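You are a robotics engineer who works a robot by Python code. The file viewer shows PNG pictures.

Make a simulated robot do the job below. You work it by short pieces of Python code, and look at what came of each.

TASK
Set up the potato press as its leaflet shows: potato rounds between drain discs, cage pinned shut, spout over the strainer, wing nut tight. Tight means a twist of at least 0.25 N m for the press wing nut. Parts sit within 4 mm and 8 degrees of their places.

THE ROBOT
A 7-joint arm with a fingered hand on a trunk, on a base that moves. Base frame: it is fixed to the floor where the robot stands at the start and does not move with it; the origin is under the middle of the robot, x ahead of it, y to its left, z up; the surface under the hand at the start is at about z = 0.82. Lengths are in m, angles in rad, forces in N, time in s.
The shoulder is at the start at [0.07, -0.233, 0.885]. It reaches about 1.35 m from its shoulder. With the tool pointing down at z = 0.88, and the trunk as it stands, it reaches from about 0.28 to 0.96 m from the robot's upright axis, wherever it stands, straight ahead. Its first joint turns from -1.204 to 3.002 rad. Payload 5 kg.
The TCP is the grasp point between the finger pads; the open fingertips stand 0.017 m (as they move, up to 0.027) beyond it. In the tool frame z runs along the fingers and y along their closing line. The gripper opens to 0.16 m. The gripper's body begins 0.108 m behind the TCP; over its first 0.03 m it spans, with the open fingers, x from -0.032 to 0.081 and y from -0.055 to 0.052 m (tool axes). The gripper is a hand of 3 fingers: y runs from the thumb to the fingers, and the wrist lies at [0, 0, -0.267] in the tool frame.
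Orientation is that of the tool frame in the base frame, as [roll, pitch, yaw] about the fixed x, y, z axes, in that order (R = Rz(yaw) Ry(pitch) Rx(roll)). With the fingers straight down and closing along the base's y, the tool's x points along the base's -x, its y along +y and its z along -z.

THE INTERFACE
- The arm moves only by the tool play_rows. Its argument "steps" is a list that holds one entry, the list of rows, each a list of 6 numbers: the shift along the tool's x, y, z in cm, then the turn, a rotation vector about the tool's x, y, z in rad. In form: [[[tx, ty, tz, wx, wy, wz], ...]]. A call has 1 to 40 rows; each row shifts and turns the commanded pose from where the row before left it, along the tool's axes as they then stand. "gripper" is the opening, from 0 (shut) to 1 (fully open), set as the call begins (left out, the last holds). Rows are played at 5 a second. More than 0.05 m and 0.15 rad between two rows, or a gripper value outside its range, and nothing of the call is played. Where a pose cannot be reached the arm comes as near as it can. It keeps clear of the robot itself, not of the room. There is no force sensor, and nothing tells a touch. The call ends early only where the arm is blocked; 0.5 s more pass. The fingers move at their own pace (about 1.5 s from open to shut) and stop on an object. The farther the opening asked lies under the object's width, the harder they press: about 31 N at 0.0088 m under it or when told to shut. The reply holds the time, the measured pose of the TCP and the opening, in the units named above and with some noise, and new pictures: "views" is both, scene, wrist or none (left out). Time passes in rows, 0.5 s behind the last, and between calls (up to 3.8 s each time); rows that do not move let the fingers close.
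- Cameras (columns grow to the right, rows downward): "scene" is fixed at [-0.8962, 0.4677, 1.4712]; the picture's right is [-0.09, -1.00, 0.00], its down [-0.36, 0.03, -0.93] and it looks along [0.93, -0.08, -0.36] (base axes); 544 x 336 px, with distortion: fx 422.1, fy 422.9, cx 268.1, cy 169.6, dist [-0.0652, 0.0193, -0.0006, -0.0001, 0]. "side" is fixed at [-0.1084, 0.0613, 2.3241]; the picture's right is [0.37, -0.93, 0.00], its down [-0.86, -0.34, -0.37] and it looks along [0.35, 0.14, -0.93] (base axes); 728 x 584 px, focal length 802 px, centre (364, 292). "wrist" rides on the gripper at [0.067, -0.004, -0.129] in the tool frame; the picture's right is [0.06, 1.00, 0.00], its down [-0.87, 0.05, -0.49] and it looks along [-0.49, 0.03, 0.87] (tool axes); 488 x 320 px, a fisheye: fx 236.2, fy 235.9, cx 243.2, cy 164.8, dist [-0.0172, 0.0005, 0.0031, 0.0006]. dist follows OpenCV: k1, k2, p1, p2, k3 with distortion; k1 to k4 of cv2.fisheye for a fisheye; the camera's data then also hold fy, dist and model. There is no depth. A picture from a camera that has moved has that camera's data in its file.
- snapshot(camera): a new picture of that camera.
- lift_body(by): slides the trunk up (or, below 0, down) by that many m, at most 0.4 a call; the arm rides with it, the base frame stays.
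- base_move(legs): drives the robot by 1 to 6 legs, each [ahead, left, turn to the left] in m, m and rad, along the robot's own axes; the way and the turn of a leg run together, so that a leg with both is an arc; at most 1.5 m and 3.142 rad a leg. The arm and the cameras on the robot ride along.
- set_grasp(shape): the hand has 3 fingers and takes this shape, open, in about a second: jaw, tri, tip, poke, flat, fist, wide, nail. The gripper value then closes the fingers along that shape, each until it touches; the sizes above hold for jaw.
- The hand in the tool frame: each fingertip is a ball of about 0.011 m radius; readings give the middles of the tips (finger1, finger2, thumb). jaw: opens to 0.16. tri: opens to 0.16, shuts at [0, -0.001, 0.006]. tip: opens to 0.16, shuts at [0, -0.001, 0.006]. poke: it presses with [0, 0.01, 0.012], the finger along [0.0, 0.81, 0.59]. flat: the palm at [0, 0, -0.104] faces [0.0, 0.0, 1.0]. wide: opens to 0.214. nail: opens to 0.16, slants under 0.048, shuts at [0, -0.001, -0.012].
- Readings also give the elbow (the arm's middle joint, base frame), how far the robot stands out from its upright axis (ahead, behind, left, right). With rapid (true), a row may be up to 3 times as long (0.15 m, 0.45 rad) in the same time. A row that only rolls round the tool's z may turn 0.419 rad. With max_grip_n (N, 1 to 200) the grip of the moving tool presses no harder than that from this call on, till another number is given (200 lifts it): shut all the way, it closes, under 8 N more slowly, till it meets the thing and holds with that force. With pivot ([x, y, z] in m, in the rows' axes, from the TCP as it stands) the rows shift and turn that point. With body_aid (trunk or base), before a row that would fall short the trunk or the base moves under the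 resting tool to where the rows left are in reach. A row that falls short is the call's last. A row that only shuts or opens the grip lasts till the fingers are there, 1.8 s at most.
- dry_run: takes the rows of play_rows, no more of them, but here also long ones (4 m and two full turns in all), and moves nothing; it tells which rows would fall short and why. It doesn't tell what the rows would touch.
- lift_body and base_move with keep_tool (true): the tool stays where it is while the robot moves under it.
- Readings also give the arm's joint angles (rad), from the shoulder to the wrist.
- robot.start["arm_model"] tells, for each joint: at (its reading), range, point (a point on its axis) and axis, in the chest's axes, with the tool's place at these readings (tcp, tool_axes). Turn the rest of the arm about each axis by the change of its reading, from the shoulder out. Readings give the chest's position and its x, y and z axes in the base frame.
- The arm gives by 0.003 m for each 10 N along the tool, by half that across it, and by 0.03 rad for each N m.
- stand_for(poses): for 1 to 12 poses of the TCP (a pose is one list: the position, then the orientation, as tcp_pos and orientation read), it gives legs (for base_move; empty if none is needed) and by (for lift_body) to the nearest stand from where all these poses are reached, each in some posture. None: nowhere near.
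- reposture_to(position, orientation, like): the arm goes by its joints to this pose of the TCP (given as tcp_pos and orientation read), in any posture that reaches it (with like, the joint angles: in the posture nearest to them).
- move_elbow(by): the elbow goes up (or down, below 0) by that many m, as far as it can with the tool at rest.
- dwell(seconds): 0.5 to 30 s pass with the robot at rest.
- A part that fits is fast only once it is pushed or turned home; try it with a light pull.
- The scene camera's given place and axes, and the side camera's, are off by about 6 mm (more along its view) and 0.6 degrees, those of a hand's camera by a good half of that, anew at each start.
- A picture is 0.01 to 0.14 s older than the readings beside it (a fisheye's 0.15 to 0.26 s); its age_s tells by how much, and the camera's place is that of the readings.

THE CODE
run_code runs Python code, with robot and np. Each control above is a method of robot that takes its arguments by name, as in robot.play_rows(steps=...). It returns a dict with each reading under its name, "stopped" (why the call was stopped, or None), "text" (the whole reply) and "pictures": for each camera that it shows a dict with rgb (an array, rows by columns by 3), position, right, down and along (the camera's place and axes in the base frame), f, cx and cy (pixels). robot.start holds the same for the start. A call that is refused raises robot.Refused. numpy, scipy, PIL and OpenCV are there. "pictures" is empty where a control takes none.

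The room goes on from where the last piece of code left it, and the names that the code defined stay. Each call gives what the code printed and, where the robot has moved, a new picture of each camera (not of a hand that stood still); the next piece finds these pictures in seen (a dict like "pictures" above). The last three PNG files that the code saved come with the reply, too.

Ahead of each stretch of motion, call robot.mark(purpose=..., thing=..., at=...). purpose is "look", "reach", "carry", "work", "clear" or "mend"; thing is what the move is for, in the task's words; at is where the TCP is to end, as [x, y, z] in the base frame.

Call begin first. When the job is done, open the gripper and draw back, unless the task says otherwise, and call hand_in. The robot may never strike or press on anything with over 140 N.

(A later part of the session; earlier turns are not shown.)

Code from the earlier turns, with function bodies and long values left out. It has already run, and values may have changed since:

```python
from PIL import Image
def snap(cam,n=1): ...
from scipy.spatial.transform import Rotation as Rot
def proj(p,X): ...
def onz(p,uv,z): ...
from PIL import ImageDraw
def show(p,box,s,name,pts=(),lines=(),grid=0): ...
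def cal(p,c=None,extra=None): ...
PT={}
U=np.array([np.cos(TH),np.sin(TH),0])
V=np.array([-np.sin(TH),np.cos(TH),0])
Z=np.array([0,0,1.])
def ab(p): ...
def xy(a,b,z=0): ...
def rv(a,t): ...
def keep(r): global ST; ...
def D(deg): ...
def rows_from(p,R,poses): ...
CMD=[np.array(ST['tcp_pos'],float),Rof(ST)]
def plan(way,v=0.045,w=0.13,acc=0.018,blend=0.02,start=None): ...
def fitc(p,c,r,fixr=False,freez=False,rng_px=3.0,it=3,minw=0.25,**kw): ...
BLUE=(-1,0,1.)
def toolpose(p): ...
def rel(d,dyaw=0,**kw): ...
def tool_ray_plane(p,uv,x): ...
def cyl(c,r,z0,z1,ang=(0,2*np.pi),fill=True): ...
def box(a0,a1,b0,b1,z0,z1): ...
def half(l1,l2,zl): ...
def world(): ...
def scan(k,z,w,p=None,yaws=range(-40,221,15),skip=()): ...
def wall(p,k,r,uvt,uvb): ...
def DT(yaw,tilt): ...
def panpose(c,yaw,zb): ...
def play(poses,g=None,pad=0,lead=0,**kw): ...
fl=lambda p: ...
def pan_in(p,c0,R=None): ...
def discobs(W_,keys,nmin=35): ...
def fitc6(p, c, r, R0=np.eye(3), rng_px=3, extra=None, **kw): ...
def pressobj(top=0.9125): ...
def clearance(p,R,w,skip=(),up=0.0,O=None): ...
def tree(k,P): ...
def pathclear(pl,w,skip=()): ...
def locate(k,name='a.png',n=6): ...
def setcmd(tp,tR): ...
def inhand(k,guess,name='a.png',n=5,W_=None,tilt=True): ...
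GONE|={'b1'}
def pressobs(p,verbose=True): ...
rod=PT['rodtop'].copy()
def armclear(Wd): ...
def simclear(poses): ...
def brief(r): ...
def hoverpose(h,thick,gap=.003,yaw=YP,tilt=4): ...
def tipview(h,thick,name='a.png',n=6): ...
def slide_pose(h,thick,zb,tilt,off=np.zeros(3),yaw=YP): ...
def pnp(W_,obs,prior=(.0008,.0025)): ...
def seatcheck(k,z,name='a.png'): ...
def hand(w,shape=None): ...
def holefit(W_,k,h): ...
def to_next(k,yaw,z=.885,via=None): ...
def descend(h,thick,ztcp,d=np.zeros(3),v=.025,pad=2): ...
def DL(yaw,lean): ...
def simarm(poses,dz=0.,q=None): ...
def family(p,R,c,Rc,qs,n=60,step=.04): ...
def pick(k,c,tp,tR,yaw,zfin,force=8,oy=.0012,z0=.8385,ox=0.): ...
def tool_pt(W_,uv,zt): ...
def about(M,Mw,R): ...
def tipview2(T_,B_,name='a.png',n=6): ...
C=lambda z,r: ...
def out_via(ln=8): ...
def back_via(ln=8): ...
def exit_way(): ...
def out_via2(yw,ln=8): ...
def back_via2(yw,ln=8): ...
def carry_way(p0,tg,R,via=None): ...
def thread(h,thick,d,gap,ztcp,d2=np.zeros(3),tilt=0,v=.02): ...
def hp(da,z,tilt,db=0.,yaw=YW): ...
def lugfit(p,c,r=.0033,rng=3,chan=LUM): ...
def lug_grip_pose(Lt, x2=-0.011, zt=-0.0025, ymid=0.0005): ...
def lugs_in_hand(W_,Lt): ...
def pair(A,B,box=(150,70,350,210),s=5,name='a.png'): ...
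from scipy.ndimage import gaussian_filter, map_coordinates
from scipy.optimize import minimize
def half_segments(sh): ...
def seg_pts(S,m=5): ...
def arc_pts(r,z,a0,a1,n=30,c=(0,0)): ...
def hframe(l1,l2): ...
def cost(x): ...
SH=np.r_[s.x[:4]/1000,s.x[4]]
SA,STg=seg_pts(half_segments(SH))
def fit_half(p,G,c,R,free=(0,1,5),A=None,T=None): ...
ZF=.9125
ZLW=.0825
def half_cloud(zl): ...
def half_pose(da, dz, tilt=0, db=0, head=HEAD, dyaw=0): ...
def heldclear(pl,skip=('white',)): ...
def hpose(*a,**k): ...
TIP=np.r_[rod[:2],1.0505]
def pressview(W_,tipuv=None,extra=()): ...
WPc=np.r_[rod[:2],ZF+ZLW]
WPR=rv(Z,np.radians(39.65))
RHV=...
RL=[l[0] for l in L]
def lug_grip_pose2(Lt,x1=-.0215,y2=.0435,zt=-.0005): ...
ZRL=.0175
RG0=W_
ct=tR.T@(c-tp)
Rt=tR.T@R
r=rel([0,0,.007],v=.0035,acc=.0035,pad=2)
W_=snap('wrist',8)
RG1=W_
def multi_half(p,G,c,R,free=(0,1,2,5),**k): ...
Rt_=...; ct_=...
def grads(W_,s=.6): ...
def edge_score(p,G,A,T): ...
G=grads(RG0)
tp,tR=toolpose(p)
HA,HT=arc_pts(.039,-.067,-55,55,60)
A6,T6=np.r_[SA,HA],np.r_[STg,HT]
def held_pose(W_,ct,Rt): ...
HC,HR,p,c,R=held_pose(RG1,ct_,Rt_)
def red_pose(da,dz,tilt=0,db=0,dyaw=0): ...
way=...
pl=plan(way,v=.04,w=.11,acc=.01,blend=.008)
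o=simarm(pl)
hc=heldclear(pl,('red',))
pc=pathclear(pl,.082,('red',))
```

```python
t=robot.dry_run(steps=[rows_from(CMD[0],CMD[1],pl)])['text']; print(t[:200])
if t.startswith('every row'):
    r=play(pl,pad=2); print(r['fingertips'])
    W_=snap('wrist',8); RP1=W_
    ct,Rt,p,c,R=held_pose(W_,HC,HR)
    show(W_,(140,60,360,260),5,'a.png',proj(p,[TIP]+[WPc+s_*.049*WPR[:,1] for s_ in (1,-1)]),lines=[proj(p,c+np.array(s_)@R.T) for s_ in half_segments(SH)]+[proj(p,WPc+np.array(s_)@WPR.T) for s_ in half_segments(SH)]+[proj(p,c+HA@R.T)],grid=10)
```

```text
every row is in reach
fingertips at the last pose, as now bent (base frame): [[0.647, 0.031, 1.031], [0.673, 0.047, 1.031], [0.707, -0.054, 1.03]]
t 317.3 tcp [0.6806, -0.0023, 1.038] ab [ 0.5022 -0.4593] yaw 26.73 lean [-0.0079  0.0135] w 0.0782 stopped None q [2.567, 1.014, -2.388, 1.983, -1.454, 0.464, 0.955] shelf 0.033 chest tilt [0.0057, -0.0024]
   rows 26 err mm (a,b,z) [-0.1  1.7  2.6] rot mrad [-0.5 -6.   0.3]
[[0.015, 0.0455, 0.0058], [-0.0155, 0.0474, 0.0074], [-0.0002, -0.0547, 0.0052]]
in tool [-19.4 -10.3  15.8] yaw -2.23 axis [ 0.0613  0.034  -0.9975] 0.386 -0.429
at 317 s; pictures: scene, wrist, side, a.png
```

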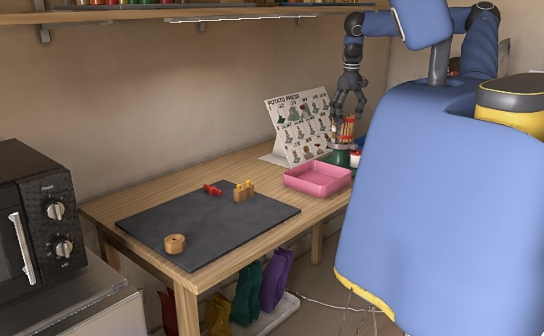

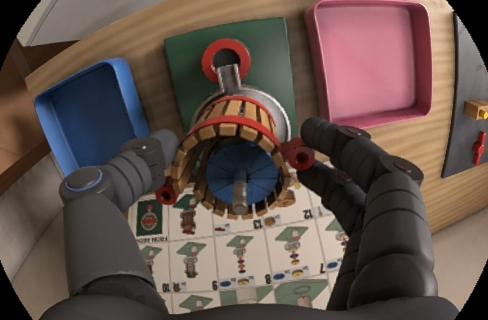

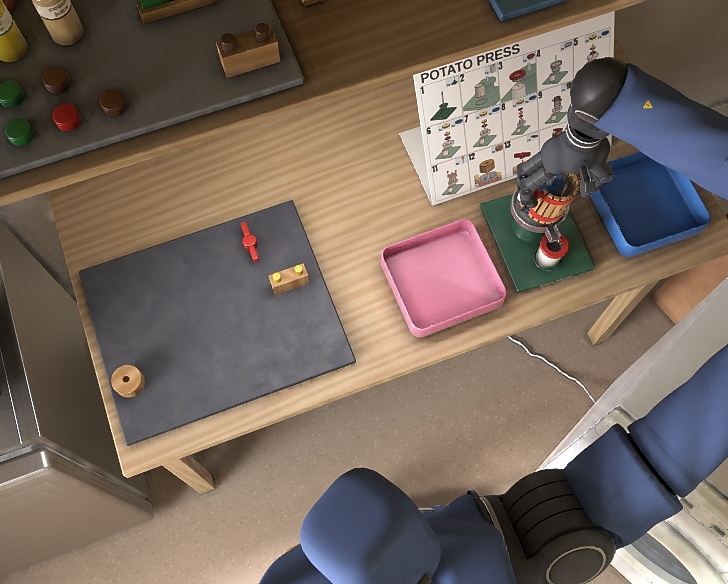

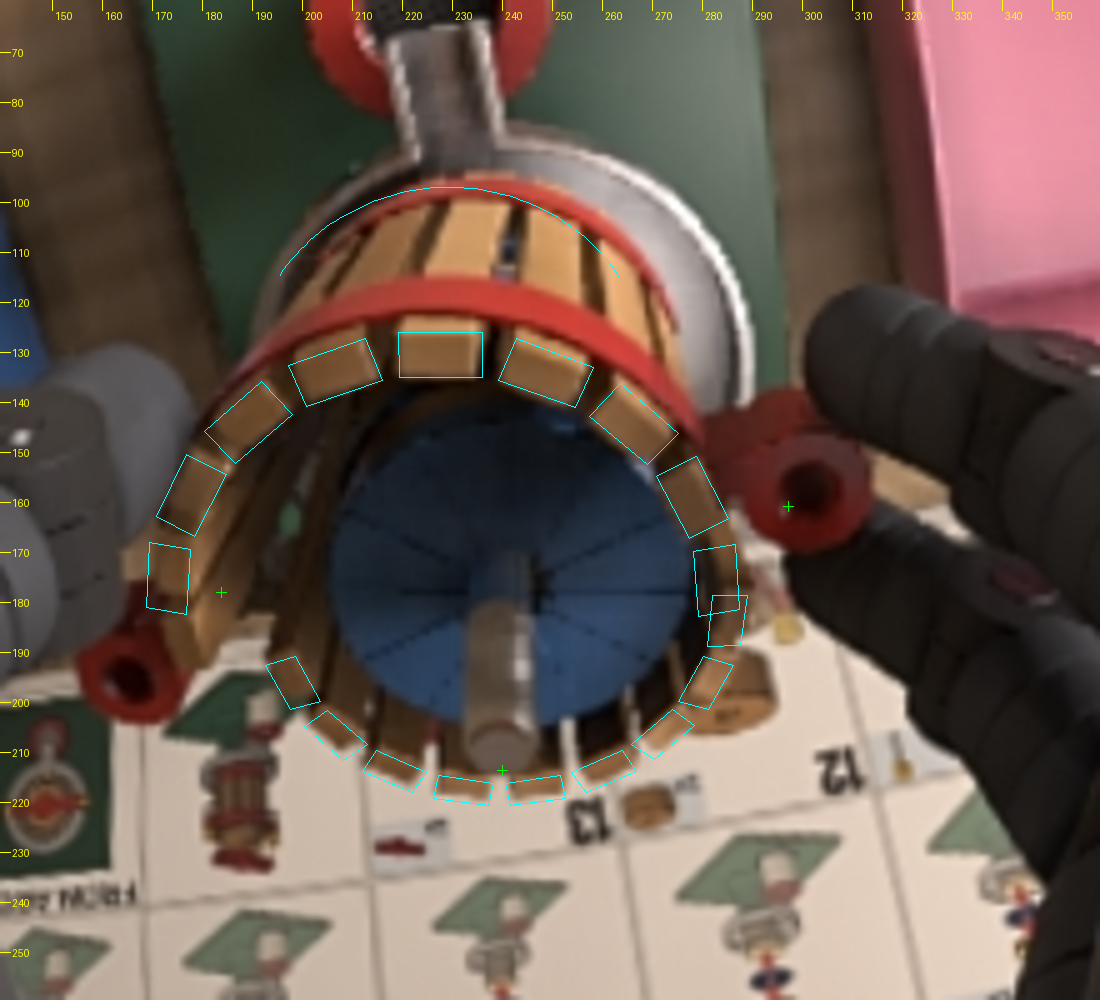

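```python
W_=snap('wrist',8); RP2=W_; print(np.abs(W_['f32']-RP1['f32'])[90:210,150:320].mean())
l1=tool_pt(W_,(165.2,195),-.0012); l2_=tool_pt(W_,(301.8,157.2),-.0012); print(l1*1000,l2_*1000,np.linalg.norm(l1-l2_))
p=cal(W_); G=grads(W_); tp,tR=toolpose(p)
def pose_from_lugs(l1,l2,ty=.05):
    y=(l1-l2)/np.linalg.norm(l1-l2); z=np.array([0,0,-1.]); x=np.cross(y,z); x/=np.linalg.norm(x); R=np.c_[x,y,np.cross(x,y)]@rv(np.array([0,1.,0]),ty); return (l1+l2)/2-R[:,2]*ZRL,R
out=[]
for ty in (.03,.06,.09,.12):
    ct,Rt=pose_from_lugs(l1,l2_,ty); c,R,sc=fit_half(p,G,tp+tR@ct,tR@Rt,(0,1,2,3,4,5),A6,T6); out.append((sc,c,R)); Rt=tR.T@R; print(round(sc,4),(tR.T@(c-tp)*1000).round(1),round(np.degrees(np.arctan2(Rt[1,0],Rt[0,0])),2),Rt[:,2].round(4))
sc,c,R=max(out,key=lambda x:x[0])
show(W_,(150,80,330,220),6.5,'a.png',proj(p,[c+R@np.array([0,s_*.049,ZRL]) for s_ in (1,-1)]),lines=[proj(p,c+np.array(s_)@R.T) for s_ in half_segments(SH)]+[proj(p,c+HA@R.T)],grid=10)
S_=snap('scene',8); show(S_,(315,95,375,165),12,'b.png',grid=10)
```

```text
1.2973488562091504
[-33.8623 -53.2761  -1.2   ] [ 1.2255 35.1876 -1.2   ] 0.09516816056379003
0.4081 [-17.9  -9.6  17. ] -22.11 [ 0.0247 -0.0084 -0.9997]
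0.4195 [-18.2  -8.8  16.5] -22.54 [ 0.0409 -0.0365 -0.9985]
0.4196 [-18.2  -8.8  16.5] -22.54 [ 0.0413 -0.0364 -0.9985]
0.4059 [-19.7  -8.6  15.8] -22.51 [ 0.0963 -0.0526 -0.994 ]
at 317 s; pictures: a.png, b.png
```

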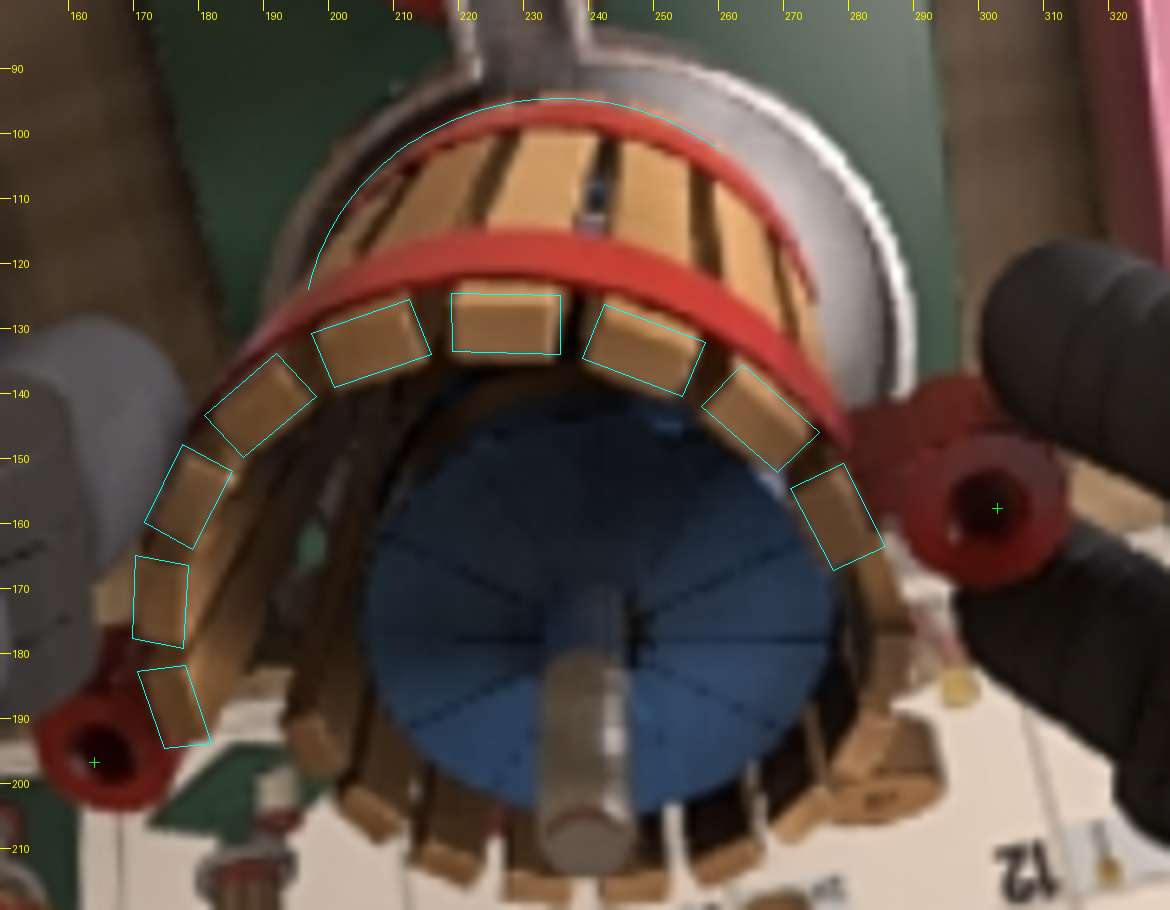

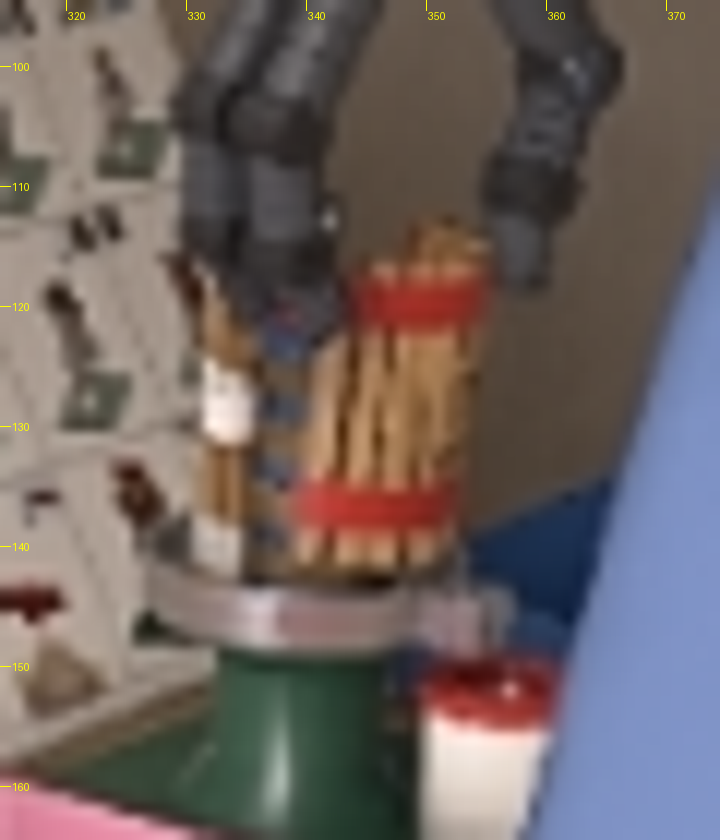

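```python
def grads_red(W_,s=.6):
    f=W_['f32']+20; I=np.log(f[...,0]/f[...,1]); return [gaussian_filter(I,s,order=(0,1)),gaussian_filter(I,s,order=(1,0))]
# calibrate red hoop edges on the standing half
p0=cal(RHV); c0,R0=hframe(*RL); c0[2]=.9135; c0,R0,_=multi_half(p0,grads(RHV),c0,R0); Gr0=grads_red(RHV)
zs=np.arange(-.08,.022,.001); sc_=[edge_score(p0,Gr0,c0+arc_pts(.039,z,-40,40)[0]@R0.T,arc_pts(.039,z,-40,40)[1]@R0.T) for z in zs]
pk=[(round(zs[i],3),round(sc_[i],2)) for i in range(1,len(zs)-1) if sc_[i]>sc_[i-1] and sc_[i]>=sc_[i+1]]; print(pk)
ZH=[z for z,s_ in pk if s_>.3]
def red6(W_,p,c,R,a0=-50,a1=50):
    G,Gr=grads(W_),grads_red(W_); H=[arc_pts(.039,z,a0,a1,30) for z in ZH[:3]]; A=np.concatenate([h[0] for h in H]); T=np.concatenate([h[1] for h in H])
    top=c+R[:,2]*SH[3]
    def pose(x): R_=R@Rot.from_rotvec(x[3:]/60).as_matrix(); return top+R@x[:3]/1000-R_[:,2]*SH[3],R_
    def f(x): c_,R_=pose(x); return -edge_score(p,G,c_+SA@R_.T,STg@R_.T)-.6*edge_score(p,Gr,c_+A@R_.T,T@R_.T)
    s=min([minimize(f,np.r_[0,0,0,0,a,0.],method='Nelder-Mead',options=dict(initial_simplex=np.r_[0,0,0,0,a,0.]+np.r_[np.zeros((1,6)),.6*np.eye(6)],xatol=.01,fatol=1e-5,maxfev=900)) for a in (-.8,0,.8)],key=lambda s:s.fun)
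    return (*pose(s.x),-s.fun)
c,R,sc=red6(W_,p,c,R); HC,HR=tR.T@(c-tp),tR.T@R; print(sc,HC*1000,np.degrees(np.arctan2(HR[1,0],HR[0,0])),HR[:,2])
cw,Rw,scw=fit_half(p,G,WPc,WPR,(0,1),SA[20*2:20*8],STg[20*2:20*8]); print('white seen',1000*ab(cw-WPc),scw)
c2,rr,md,n,E2=fitc(p,np.r_[rod[:2],1.007],.0289,fixr=True,chan=BLUE,rng_px=4); print('disc',1000*ab(c2-rod),c2[2],md,n)
print('tip',[(z,1000*ab(onz(p,np.array([[239.6,209.2]]),z)[0]-rod)) for z in (1.0486,1.0505)])
print('red top centre-rod',1000*ab(c-rod),'bottom',1000*ab(c-R[:,2]*ZLW-rod),'dz',c[2]-ZF-ZLW,'head',np.degrees(np.arctan2(R[1,0],R[0,0]))+180)
show(W_,(150,80,330,220),6.5,'a.png',proj(p,[c+R@np.array([0,s_*.049,ZRL]) for s_ in (1,-1)]),lines=[proj(p,c+np.array(s_)@R.T) for s_ in half_segments(SH)]+[proj(p,c+arc_pts(.039,z,-50,70)[0]@R.T) for z in ZH[:3]],grid=10)
```

```text
[(np.float64(-0.07), np.float64(0.46)), (np.float64(-0.045), np.float64(0.34)), (np.float64(0.003), np.float64(0.42))]
0.6381579466562438 [-19.3106  -9.2757  17.7843] -21.997760499385038 [ 0.0346 -0.0351 -0.9988]
white seen [-1.7453  1.0278] 0.4387043716099331
disc [-0.14    1.5735] 1.007 0.21751624906575992 48
tip [(1.0486, array([-2.1943,  0.247 ])), (1.0505, array([-3.7682,  0.5764]))]
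red top centre-rod [-17.5941  -3.2462] bottom [-13.7859   0.0417] dz 0.023877186839945344 head 48.62437724362749
at 317 s; pictures: a.png
```

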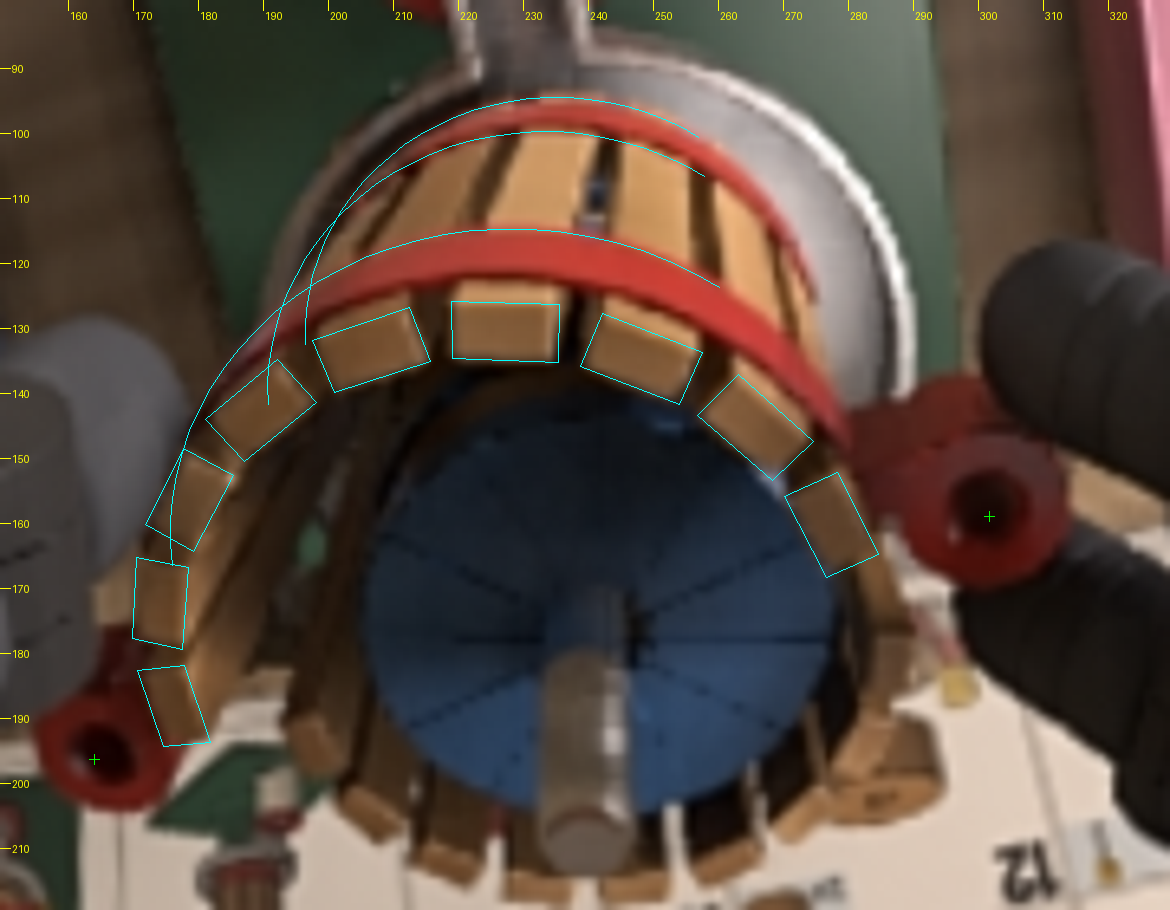

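```python
HC=np.array([-.0186,-.009,.0172]); zz=np.array([.042,-.036,-1]); zz/=np.linalg.norm(zz); xx=np.array([np.cos(np.radians(-22.2)),np.sin(np.radians(-22.2)),0]); xx-=zz*(xx@zz); xx/=np.linalg.norm(xx); HR=np.c_[xx,np.cross(zz,xx),zz]
COR=(CMD[0]-tp)+(-.0012*U+.0008*V); print('COR',1000*np.r_[ab(COR),COR[2]])
def rpose(*a,**k): p_,R_=red_pose(*a,**k); return p_+COR,R_
way=[rpose(-.012,.02,1.6),rpose(-.005,.011,1.0)]
pl=plan(way,v=.008,w=.045,acc=.004,blend=.002); o=simarm(pl); hc=heldclear(pl,('red',)); pc=pathclear(pl,.08,('red',))
for x,h_,k_,(a,_) in list(zip(o,hc,pc,pl)): print(ab(a).round(3),round(a[2],3),round(x[0],3),x[1][[2,4,6]].round(2),h_,k_)
print(robot.dry_run(steps=[rows_from(CMD[0],CMD[1],pl)])['text'][:200])
```

```text
COR [-1.3447  0.9252 -1.441 ]
[ 0.503 -0.46 ] 1.035 0.03 [-2.39 -1.45  0.97] (0.0037, 'stack') (0.0094, 'whiteP')
[ 0.505 -0.459] 1.034 0.027 [-2.39 -1.46  1.01] (0.0034, 'stack') (0.0079, 'whiteP')
[ 0.507 -0.457] 1.033 0.024 [-2.39 -1.46  1.05] (0.0037, 'stack') (0.0069, 'whiteP')
[ 0.509 -0.456] 1.032 0.021 [-2.39 -1.46  1.09] (0.0037, 'stack') (0.0064, 'whiteP')
[ 0.511 -0.455] 1.03 0.019 [-2.38 -1.46  1.12] (0.0028, 'panP') (0.006, 'whiteP')
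[ 0.515 -0.455] 1.025 0.016 [-2.39 -1.45  1.12] (0.0032, 'stack') (0.0061, 'whiteP')
[ 0.517 -0.455] 1.022 0.015 [-2.39 -1.45  1.12] (0.0024, 'whiteP') (0.0065, 'whiteP')
every row is in reach
fingertips at the last pose, as now bent (base frame): [[0.661, 0.049, 1.016], [0.689, 0.06, 1.014], [0.705, -0.041, 1.019]]
at 317 s; pictures: scene, wrist, side
```

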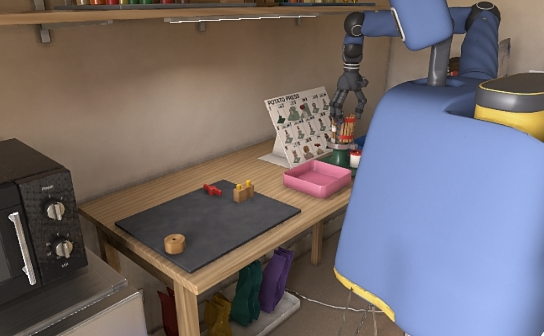

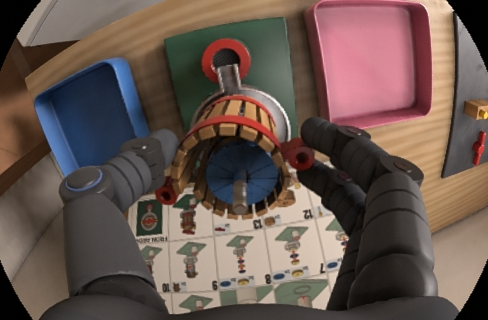

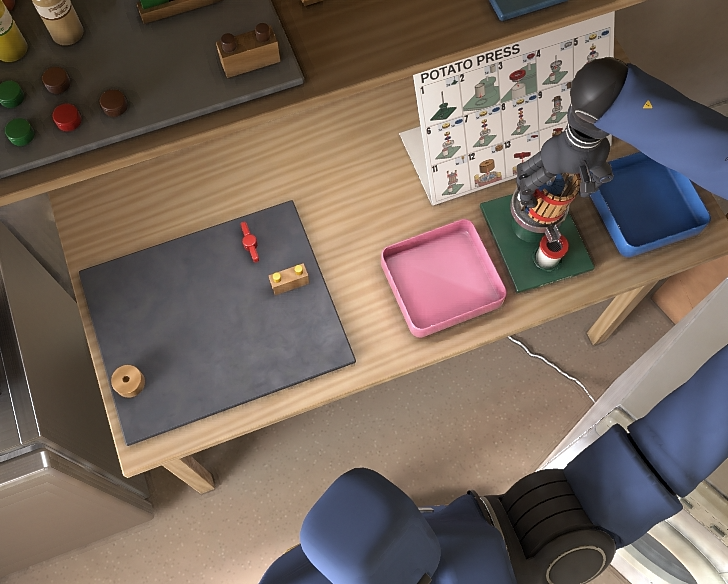

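```python
import inspect
W=snap('wrist',4); S=snap('side',3); C=snap('scene',3)
show(W,(0,0,488,320),2.5,'w.png')
print(CMD[0],ST['tcp_pos'])
for a,b in pl: print(a.round(4))
```

```text
[ 0.6818 -0.0035  1.0354] [0.6806, -0.0023, 1.038]
[ 0.682  -0.0024  1.0349]
[ 0.6823 -0.0001  1.0338]
[0.6827 0.0022 1.0328]
[0.683  0.0045 1.0318]
[0.684  0.007  1.0298]
[0.6871 0.01   1.0246]
[0.6886 0.0114 1.022 ]
at 317 s; pictures: w.png
```

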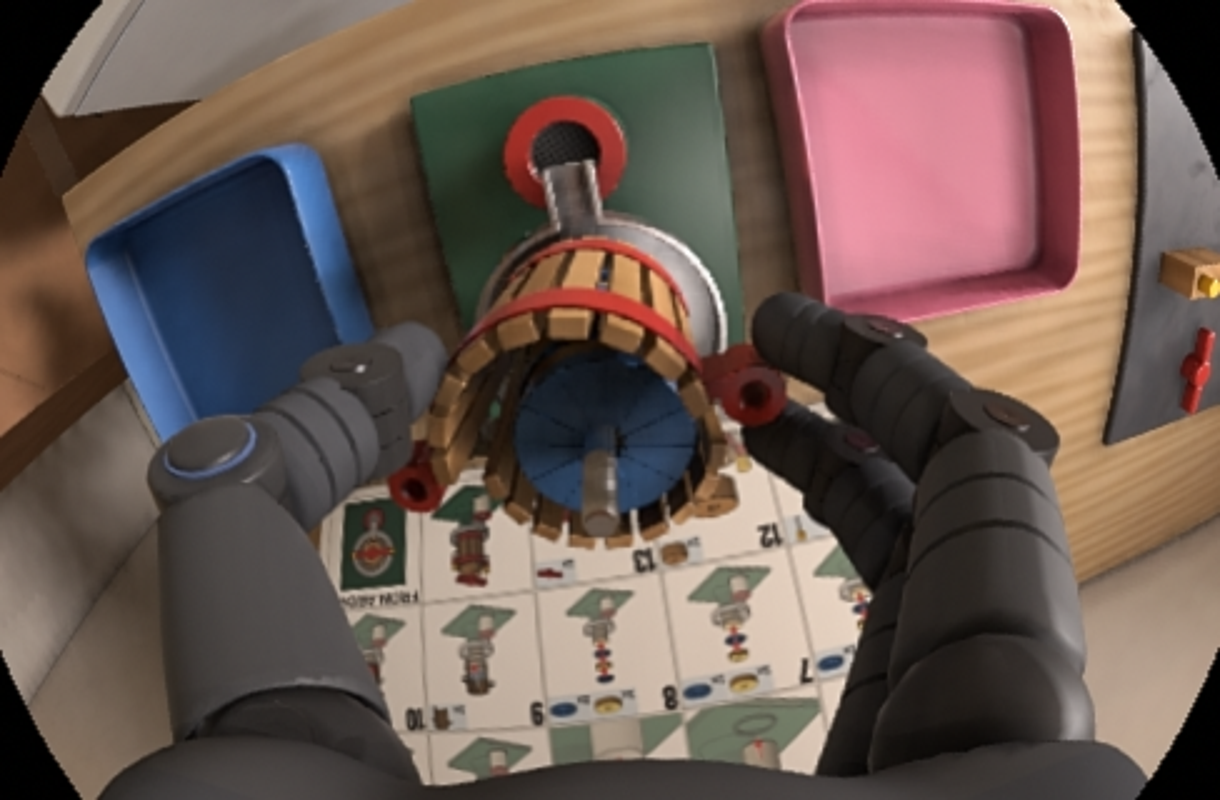

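```python
print(heldclear(pl,skip=('red',)))
r=play(pl,pad=2)
W=snap('wrist',4); show(W,(120,60,370,260),5,'w.png')
print(ST['fingertips'],ST['chest axes'])
```

```text
[(0.0037, 'stack'), (0.0034, 'stack'), (0.0037, 'stack'), (0.0037, 'stack'), (0.0028, 'panP'), (0.0032, 'stack'), (0.0024, 'whiteP')]
t 319.3 tcp [0.6878, 0.0097, 1.0234] ab [ 0.5156 -0.4553] yaw 17.45 lean [-0.0155 -0.0307] w 0.0782 stopped None q [2.517, 0.958, -2.391, 1.951, -1.44, 0.463, 1.122] shelf 0.017 chest tilt [0.0058, -0.0022]
   rows 9 err mm (a,b,z) [-1.7 -0.7  1.4] rot mrad [ 2.8 -3.6 -0. ]
[[0.015, 0.0455, 0.0058], [-0.0155, 0.0474, 0.0074], [-0.0002, -0.0547, 0.0052]] [[0.8094, 0.5873, -0.0034], [-0.5873, 0.8094, 0.0051], [0.0058, -0.0022, 1.0]]
at 319 s; pictures: scene, wrist, side, w.png
```

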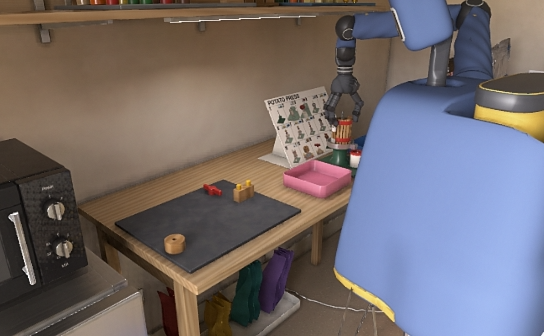

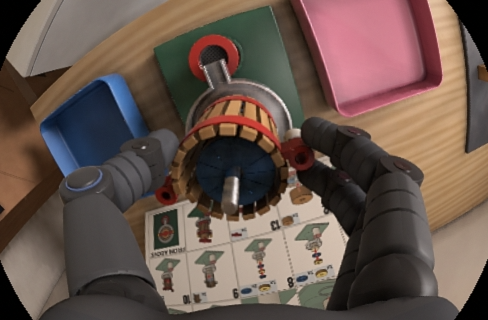

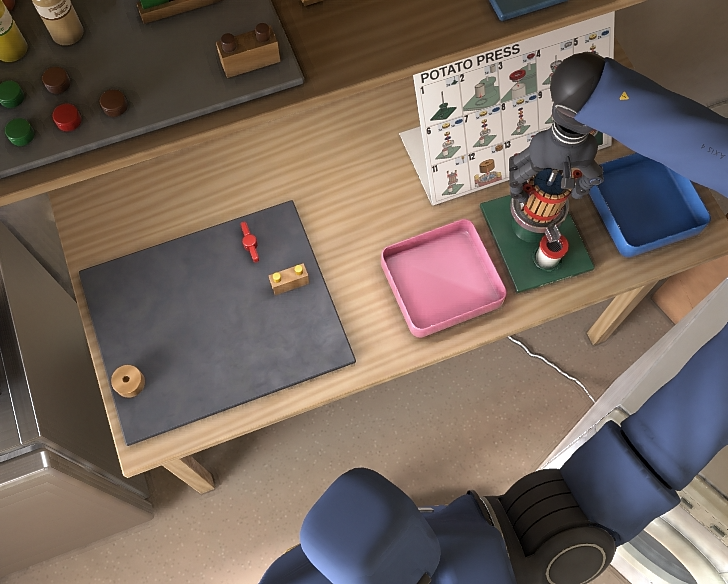

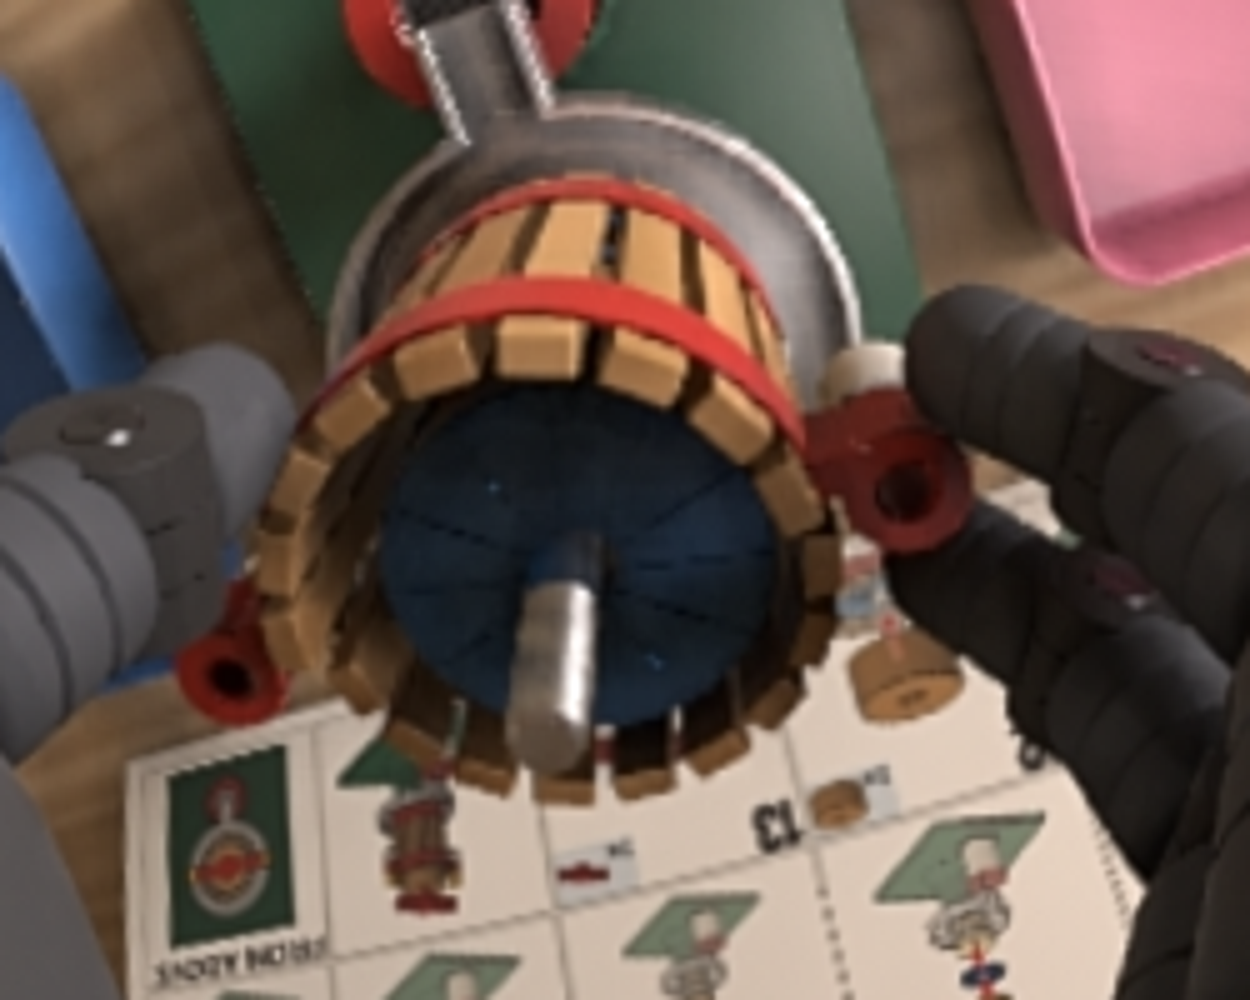

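```python
p=cal(W); tp,tR=toolpose(p)
c0,R0=tp+tR@HC,tR@HR
c,R,sc=red6(W,p,c0,R0)
def hrep(c,R,lab=''):
    print(lab,'centre-rod mm',(1000*np.r_[ab(c-np.r_[rod[:2],0]),c[2]-ZF-ZLW]).round(1),'head',round(np.degrees(np.arctan2(R[1,0],R[0,0]))%180,2),'axis ab',ab(R[:,2]).round(4))
hrep(c0,R0,'pred'); hrep(c,R,'fit'); print(sc)
G=grads(W)
hrep(WPc,WPR,'white pred')
cw,Rw,sw=fit_half(p,G,WPc,WPR,(0,1,5)); hrep(cw,Rw,'white fit'); print(sw)
print('in tool',(1000*tR.T@(c-tp)).round(1),(tR.T@R)[:,2].round(4),np.degrees(np.arctan2((tR.T@R)[1,0],(tR.T@R)[0,0])))
def hl(p,c,R):
    L=[]
    seg=half_segments(SH) if len(inspect.signature(half_segments).parameters)>=1 else half_segments()
    return seg
print(SA.shape)
pts=[*proj(p,c+SA[::3]@R.T),*proj(p,cw+SA[::3]@Rw.T)]
im=show(W,(140,90,330,235),6.5,None)
d=ImageDraw.Draw(im)
for uv in pts:
    x,y=(uv[0]+.5-140)*6.5,(uv[1]+.5-90)*6.5; d.ellipse([x-1,y-1,x+1,y+1],fill=(0,255,0))
im.save('w.png')
```

```text
pred centre-rod mm [-5.5  0.6 12.6] head 39.73 axis ab [-0.024  -0.0024]
fit centre-rod mm [-4.8 -0.4 11.1] head 39.51 axis ab [-0.0141  0.0036]
0.6797182074020609
white pred centre-rod mm [0. 0. 0.] head 39.65 axis ab [0. 0.]
white fit centre-rod mm [0.1 1.1 0. ] head 39.69 axis ab [0. 0.]
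0.46444735947111265
in tool [-19.7  -9.6  18.7] [ 0.0355 -0.0264 -0.999 ] -21.928720152654368
(180, 3)
at 319 s; pictures: w.png
```

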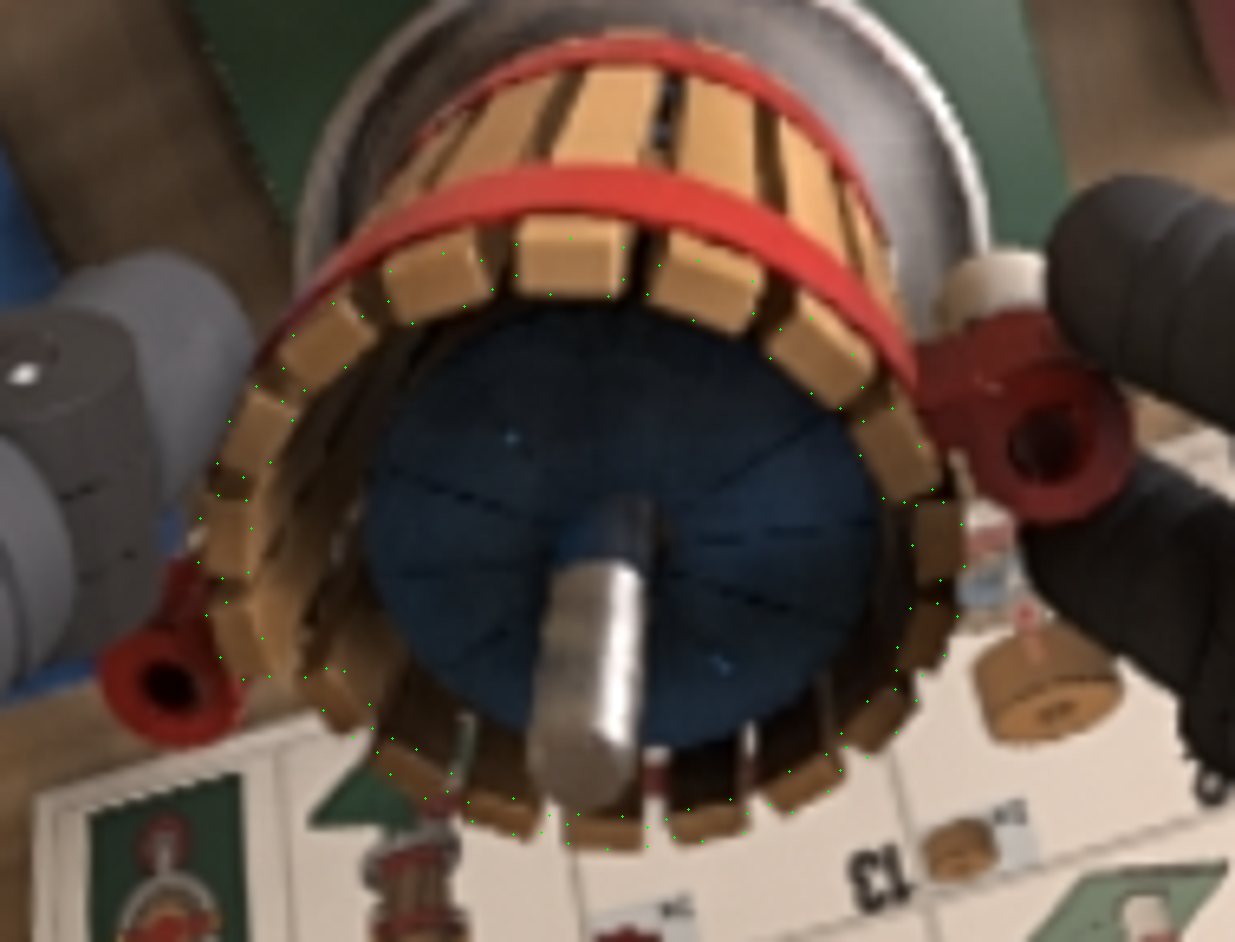

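```python
def rel_half(c,R,cw,Rw,da,dz,db=0,tilt=0):
    Rt=rv(V,-np.radians(tilt))@Rw@rv(Z,np.pi); ct=cw+da*U+db*V+dz*Z
    dR=Rt@R.T
    return ct+dR@(CMD[0]+(tp-np.array(ST['tcp_pos']))*0+ (tp-CMD[0])-c)-(tp-CMD[0]),dR@CMD[1]
t1=rel_half(c,R,cw,Rw,-.0003,.003)
print(t1[0]-CMD[0],Rot.from_matrix(t1[1]@CMD[1].T).as_rotvec())
mid=((CMD[0]+t1[0])/2+np.array([0,0,.001]),CMD[1]@Rot.from_rotvec(.5*Rot.from_matrix(CMD[1].T@t1[1]).as_rotvec()).as_matrix())
r=play([mid,t1],pad=2)
W=snap('wrist',4); p=cal(W); tp,tR=toolpose(p); G=grads(W)
c,R,sc=red6(W,p,tp+tR@HC,tR@HR); hrep(c,R,'red'); print(sc)
cw,Rw,sw=fit_half(p,G,WPc,WPR,(0,1,5)); hrep(cw,Rw,'white fit'); print(sw)
print('in tool',(1000*tR.T@(c-tp)).round(1),(tR.T@R)[:,2].round(4),np.degrees(np.arctan2((tR.T@R)[1,0],(tR.T@R)[0,0])))
def showfit(W,p,hs,box=(140,90,330,235),s=6.5,name='w.png'):
    im=show(W,box,s,None); d=ImageDraw.Draw(im)
    for c_,R_ in hs:
        for uv in proj(p,c_+SA[::2]@R_.T):
            x,y=(uv[0]+.5-box[0])*s,(uv[1]+.5-box[1])*s; d.ellipse([x-1,y-1,x+1,y+1],fill=(0,255,0))
    im.save(name)
showfit(W,p,[(c,R),(cw,Rw)])
```

```text
[ 0.0026  0.0043 -0.0078] [-0.0069  0.0129  0.0032]
t 320.2 tcp [0.6896, 0.015, 1.0159] ab [ 0.5205 -0.4526] yaw 17.45 lean [-0.0274 -0.0428] w 0.0782 stopped None q [2.494, 0.946, -2.391, 1.939, -1.435, 0.468, 1.122] shelf 0.013 chest tilt [0.0058, -0.0022]
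   rows 4 err mm (a,b,z) [-1.7  0.6  1.8] rot mrad [-1.7 -0.8 -2.9]
red centre-rod mm [-2.7  1.9  0.1] head 39.59 axis ab [0.01   0.0033]
0.6940291117345437
white fit centre-rod mm [-3.3  1.7  0. ] head 39.55 axis ab [0. 0.]
0.47233249665960747
in tool [-20.2  -9.5  20. ] [ 0.0301 -0.0252 -0.9992] -22.066365573212966
at 320 s; pictures: scene, wrist, side, w.png
```

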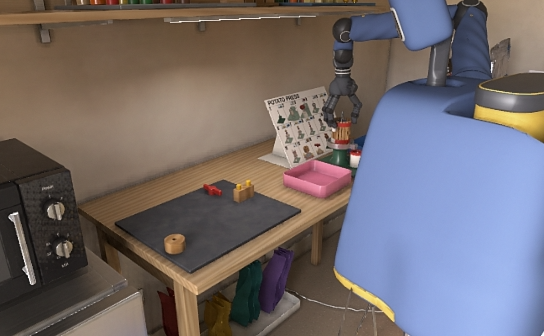

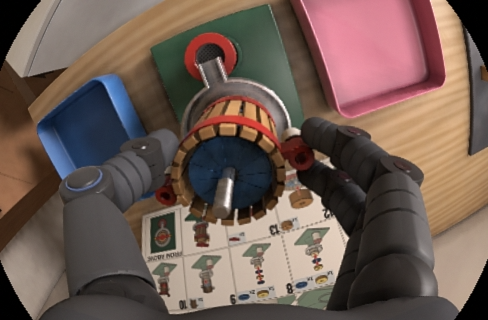

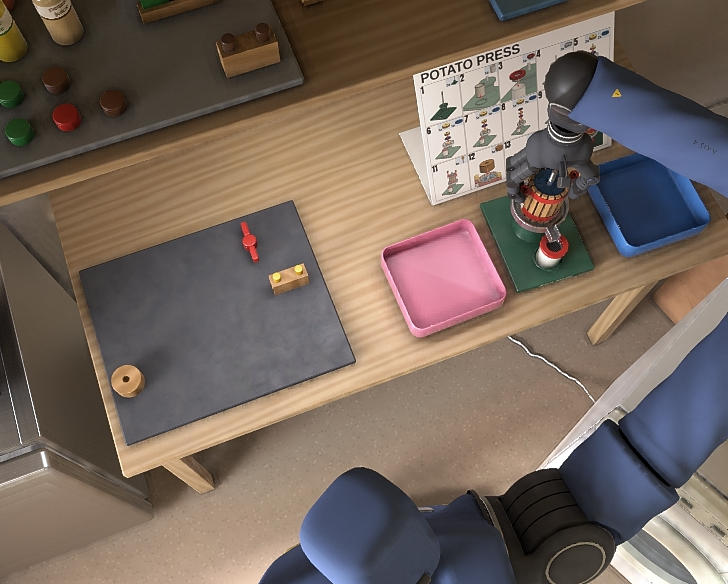

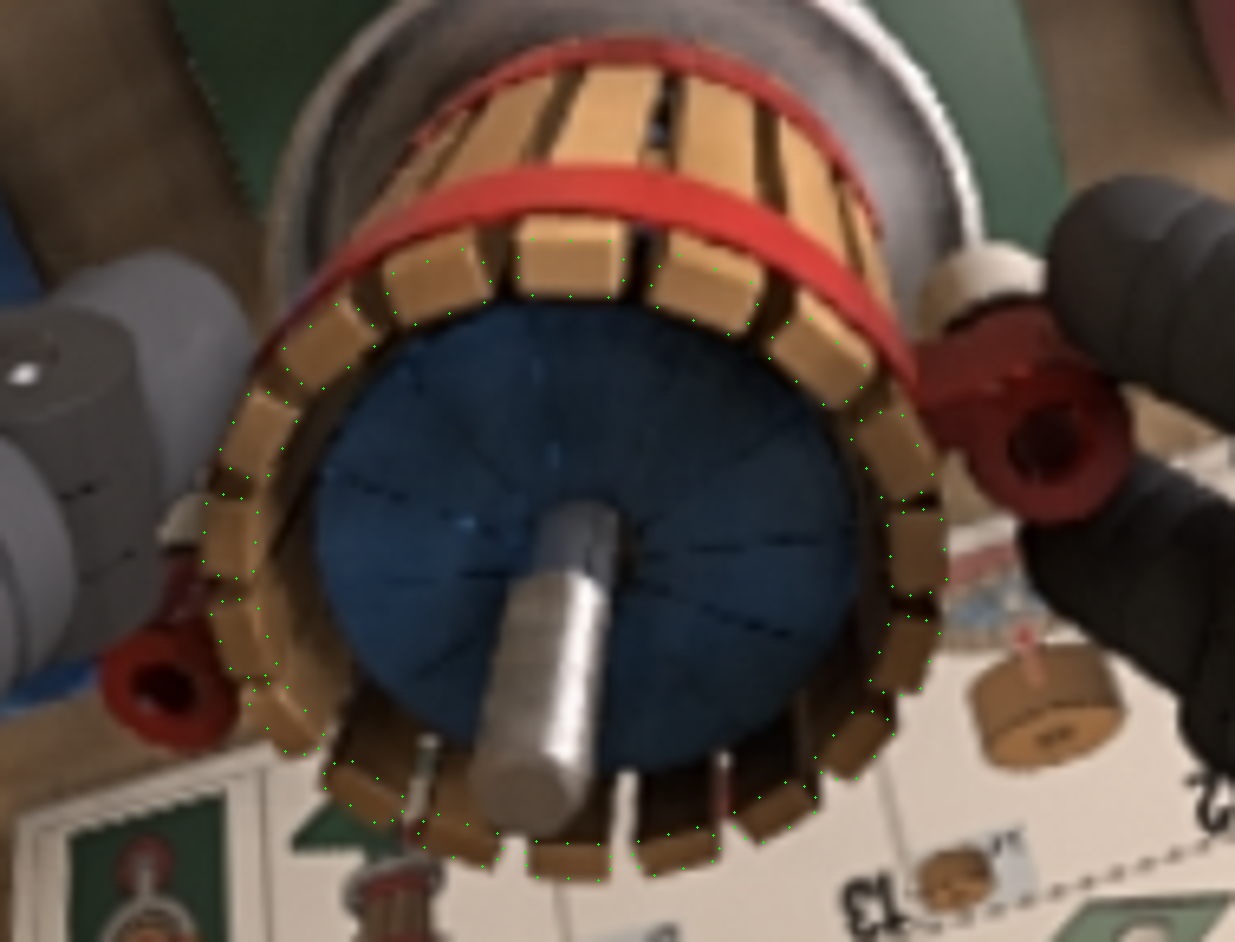

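```python
def both(W,verbose=True):
    p=cal(W); tp,tR=toolpose(p); G=grads(W)
    c,R,sc=red6(W,p,tp+tR@HC,tR@HR)
    c,R,sc=red6(W,p,c,R)
    c2,R2,s2=fit_half(p,G,c,R,(0,1,2,5))
    cw,Rw,sw=fit_half(p,G,WPc,WPR,(0,1,5)); cw,Rw,sw=fit_half(p,G,cw,Rw,(0,1,2,5))
    if verbose:
        hrep(c,R,'red6'); hrep(c2,R2,'red4'); hrep(cw,Rw,'white'); print('scores',round(sc,3),round(s2,3),round(sw,3),'in tool',(1000*tR.T@(c2-tp)).round(1),(tR.T@R2)[:,2].round(4))
        t1=c2+R2[:,2]*SH[3]; t2=cw+Rw[:,2]*SH[3]; print('   top rel',(1000*np.r_[ab(t1-t2),(t1-t2)[2]]).round(1))
    return p,c2,R2,cw,Rw
for i in range(3):
    W=snap('wrist',4); p,c,R,cw,Rw=both(W)
print(pressobs(p), proj(p,PT['panP']), proj(p,PT['str2']))
im=show(W,(255,110,335,190),12,None); im2=show(W,(135,150,215,230),12,None)
I=Image.new('RGB',(1920,960)); I.paste(im2,(0,0)); I.paste(im,(960,0)); 
I=Image.fromarray((255*(np.array(I)/255.)**.6).astype(np.uint8)); I.save('w.png')
```

```text
red6 centre-rod mm [-2.7  1.9  0.2] head 39.6 axis ab [0.0101 0.0029]
red4 centre-rod mm [-2.6  1.8 -0.1] head 39.55 axis ab [0.0101 0.0029]
white centre-rod mm [-4.   1.9  1.1] head 39.54 axis ab [0. 0.]
scores 0.694 0.475 0.478 in tool [-20.3  -9.5  20.2] [ 0.0298 -0.0255 -0.9992]
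   top rel [ 1.7 -0.1 -1.1]
red6 centre-rod mm [-2.7  1.9  0.2] head 39.59 axis ab [0.01   0.0033]
red4 centre-rod mm [-2.6  1.8 -0.1] head 39.55 axis ab [0.01   0.0033]
white centre-rod mm [-4.   1.9  1.1] head 39.54 axis ab [0. 0.]
scores 0.695 0.475 0.479 in tool [-20.3  -9.5  20.2] [ 0.0301 -0.0252 -0.9992]
   top rel [ 1.7 -0.1 -1.1]
red6 centre-rod mm [-2.7  1.9  0.2] head 39.58 axis ab [0.01   0.0033]
red4 centre-rod mm [-2.6  1.8 -0. ] head 39.56 axis ab [0.01   0.0033]
white centre-rod mm [-4.   1.9  1. ] head 39.54 axis ab [0. 0.]
scores 0.694 0.475 0.478 in tool [-20.3  -9.5  20.2] [ 0.0301 -0.0252 -0.9992]
   top rel [ 1.7 -0.1 -1.1]
pan [0.7116 0.0113 0.9246] 0.2 29
str [ 0.6507 -0.0429  0.893 ] 0.25 49
[('panP', array([235.1932, 134.2322]), 0.3), ('str2', array([209.1512,  56.9592]), 0.35)] [[235.6976 137.7473]] [[210.3587  59.814 ]]
at 320 s; pictures: w.png
```

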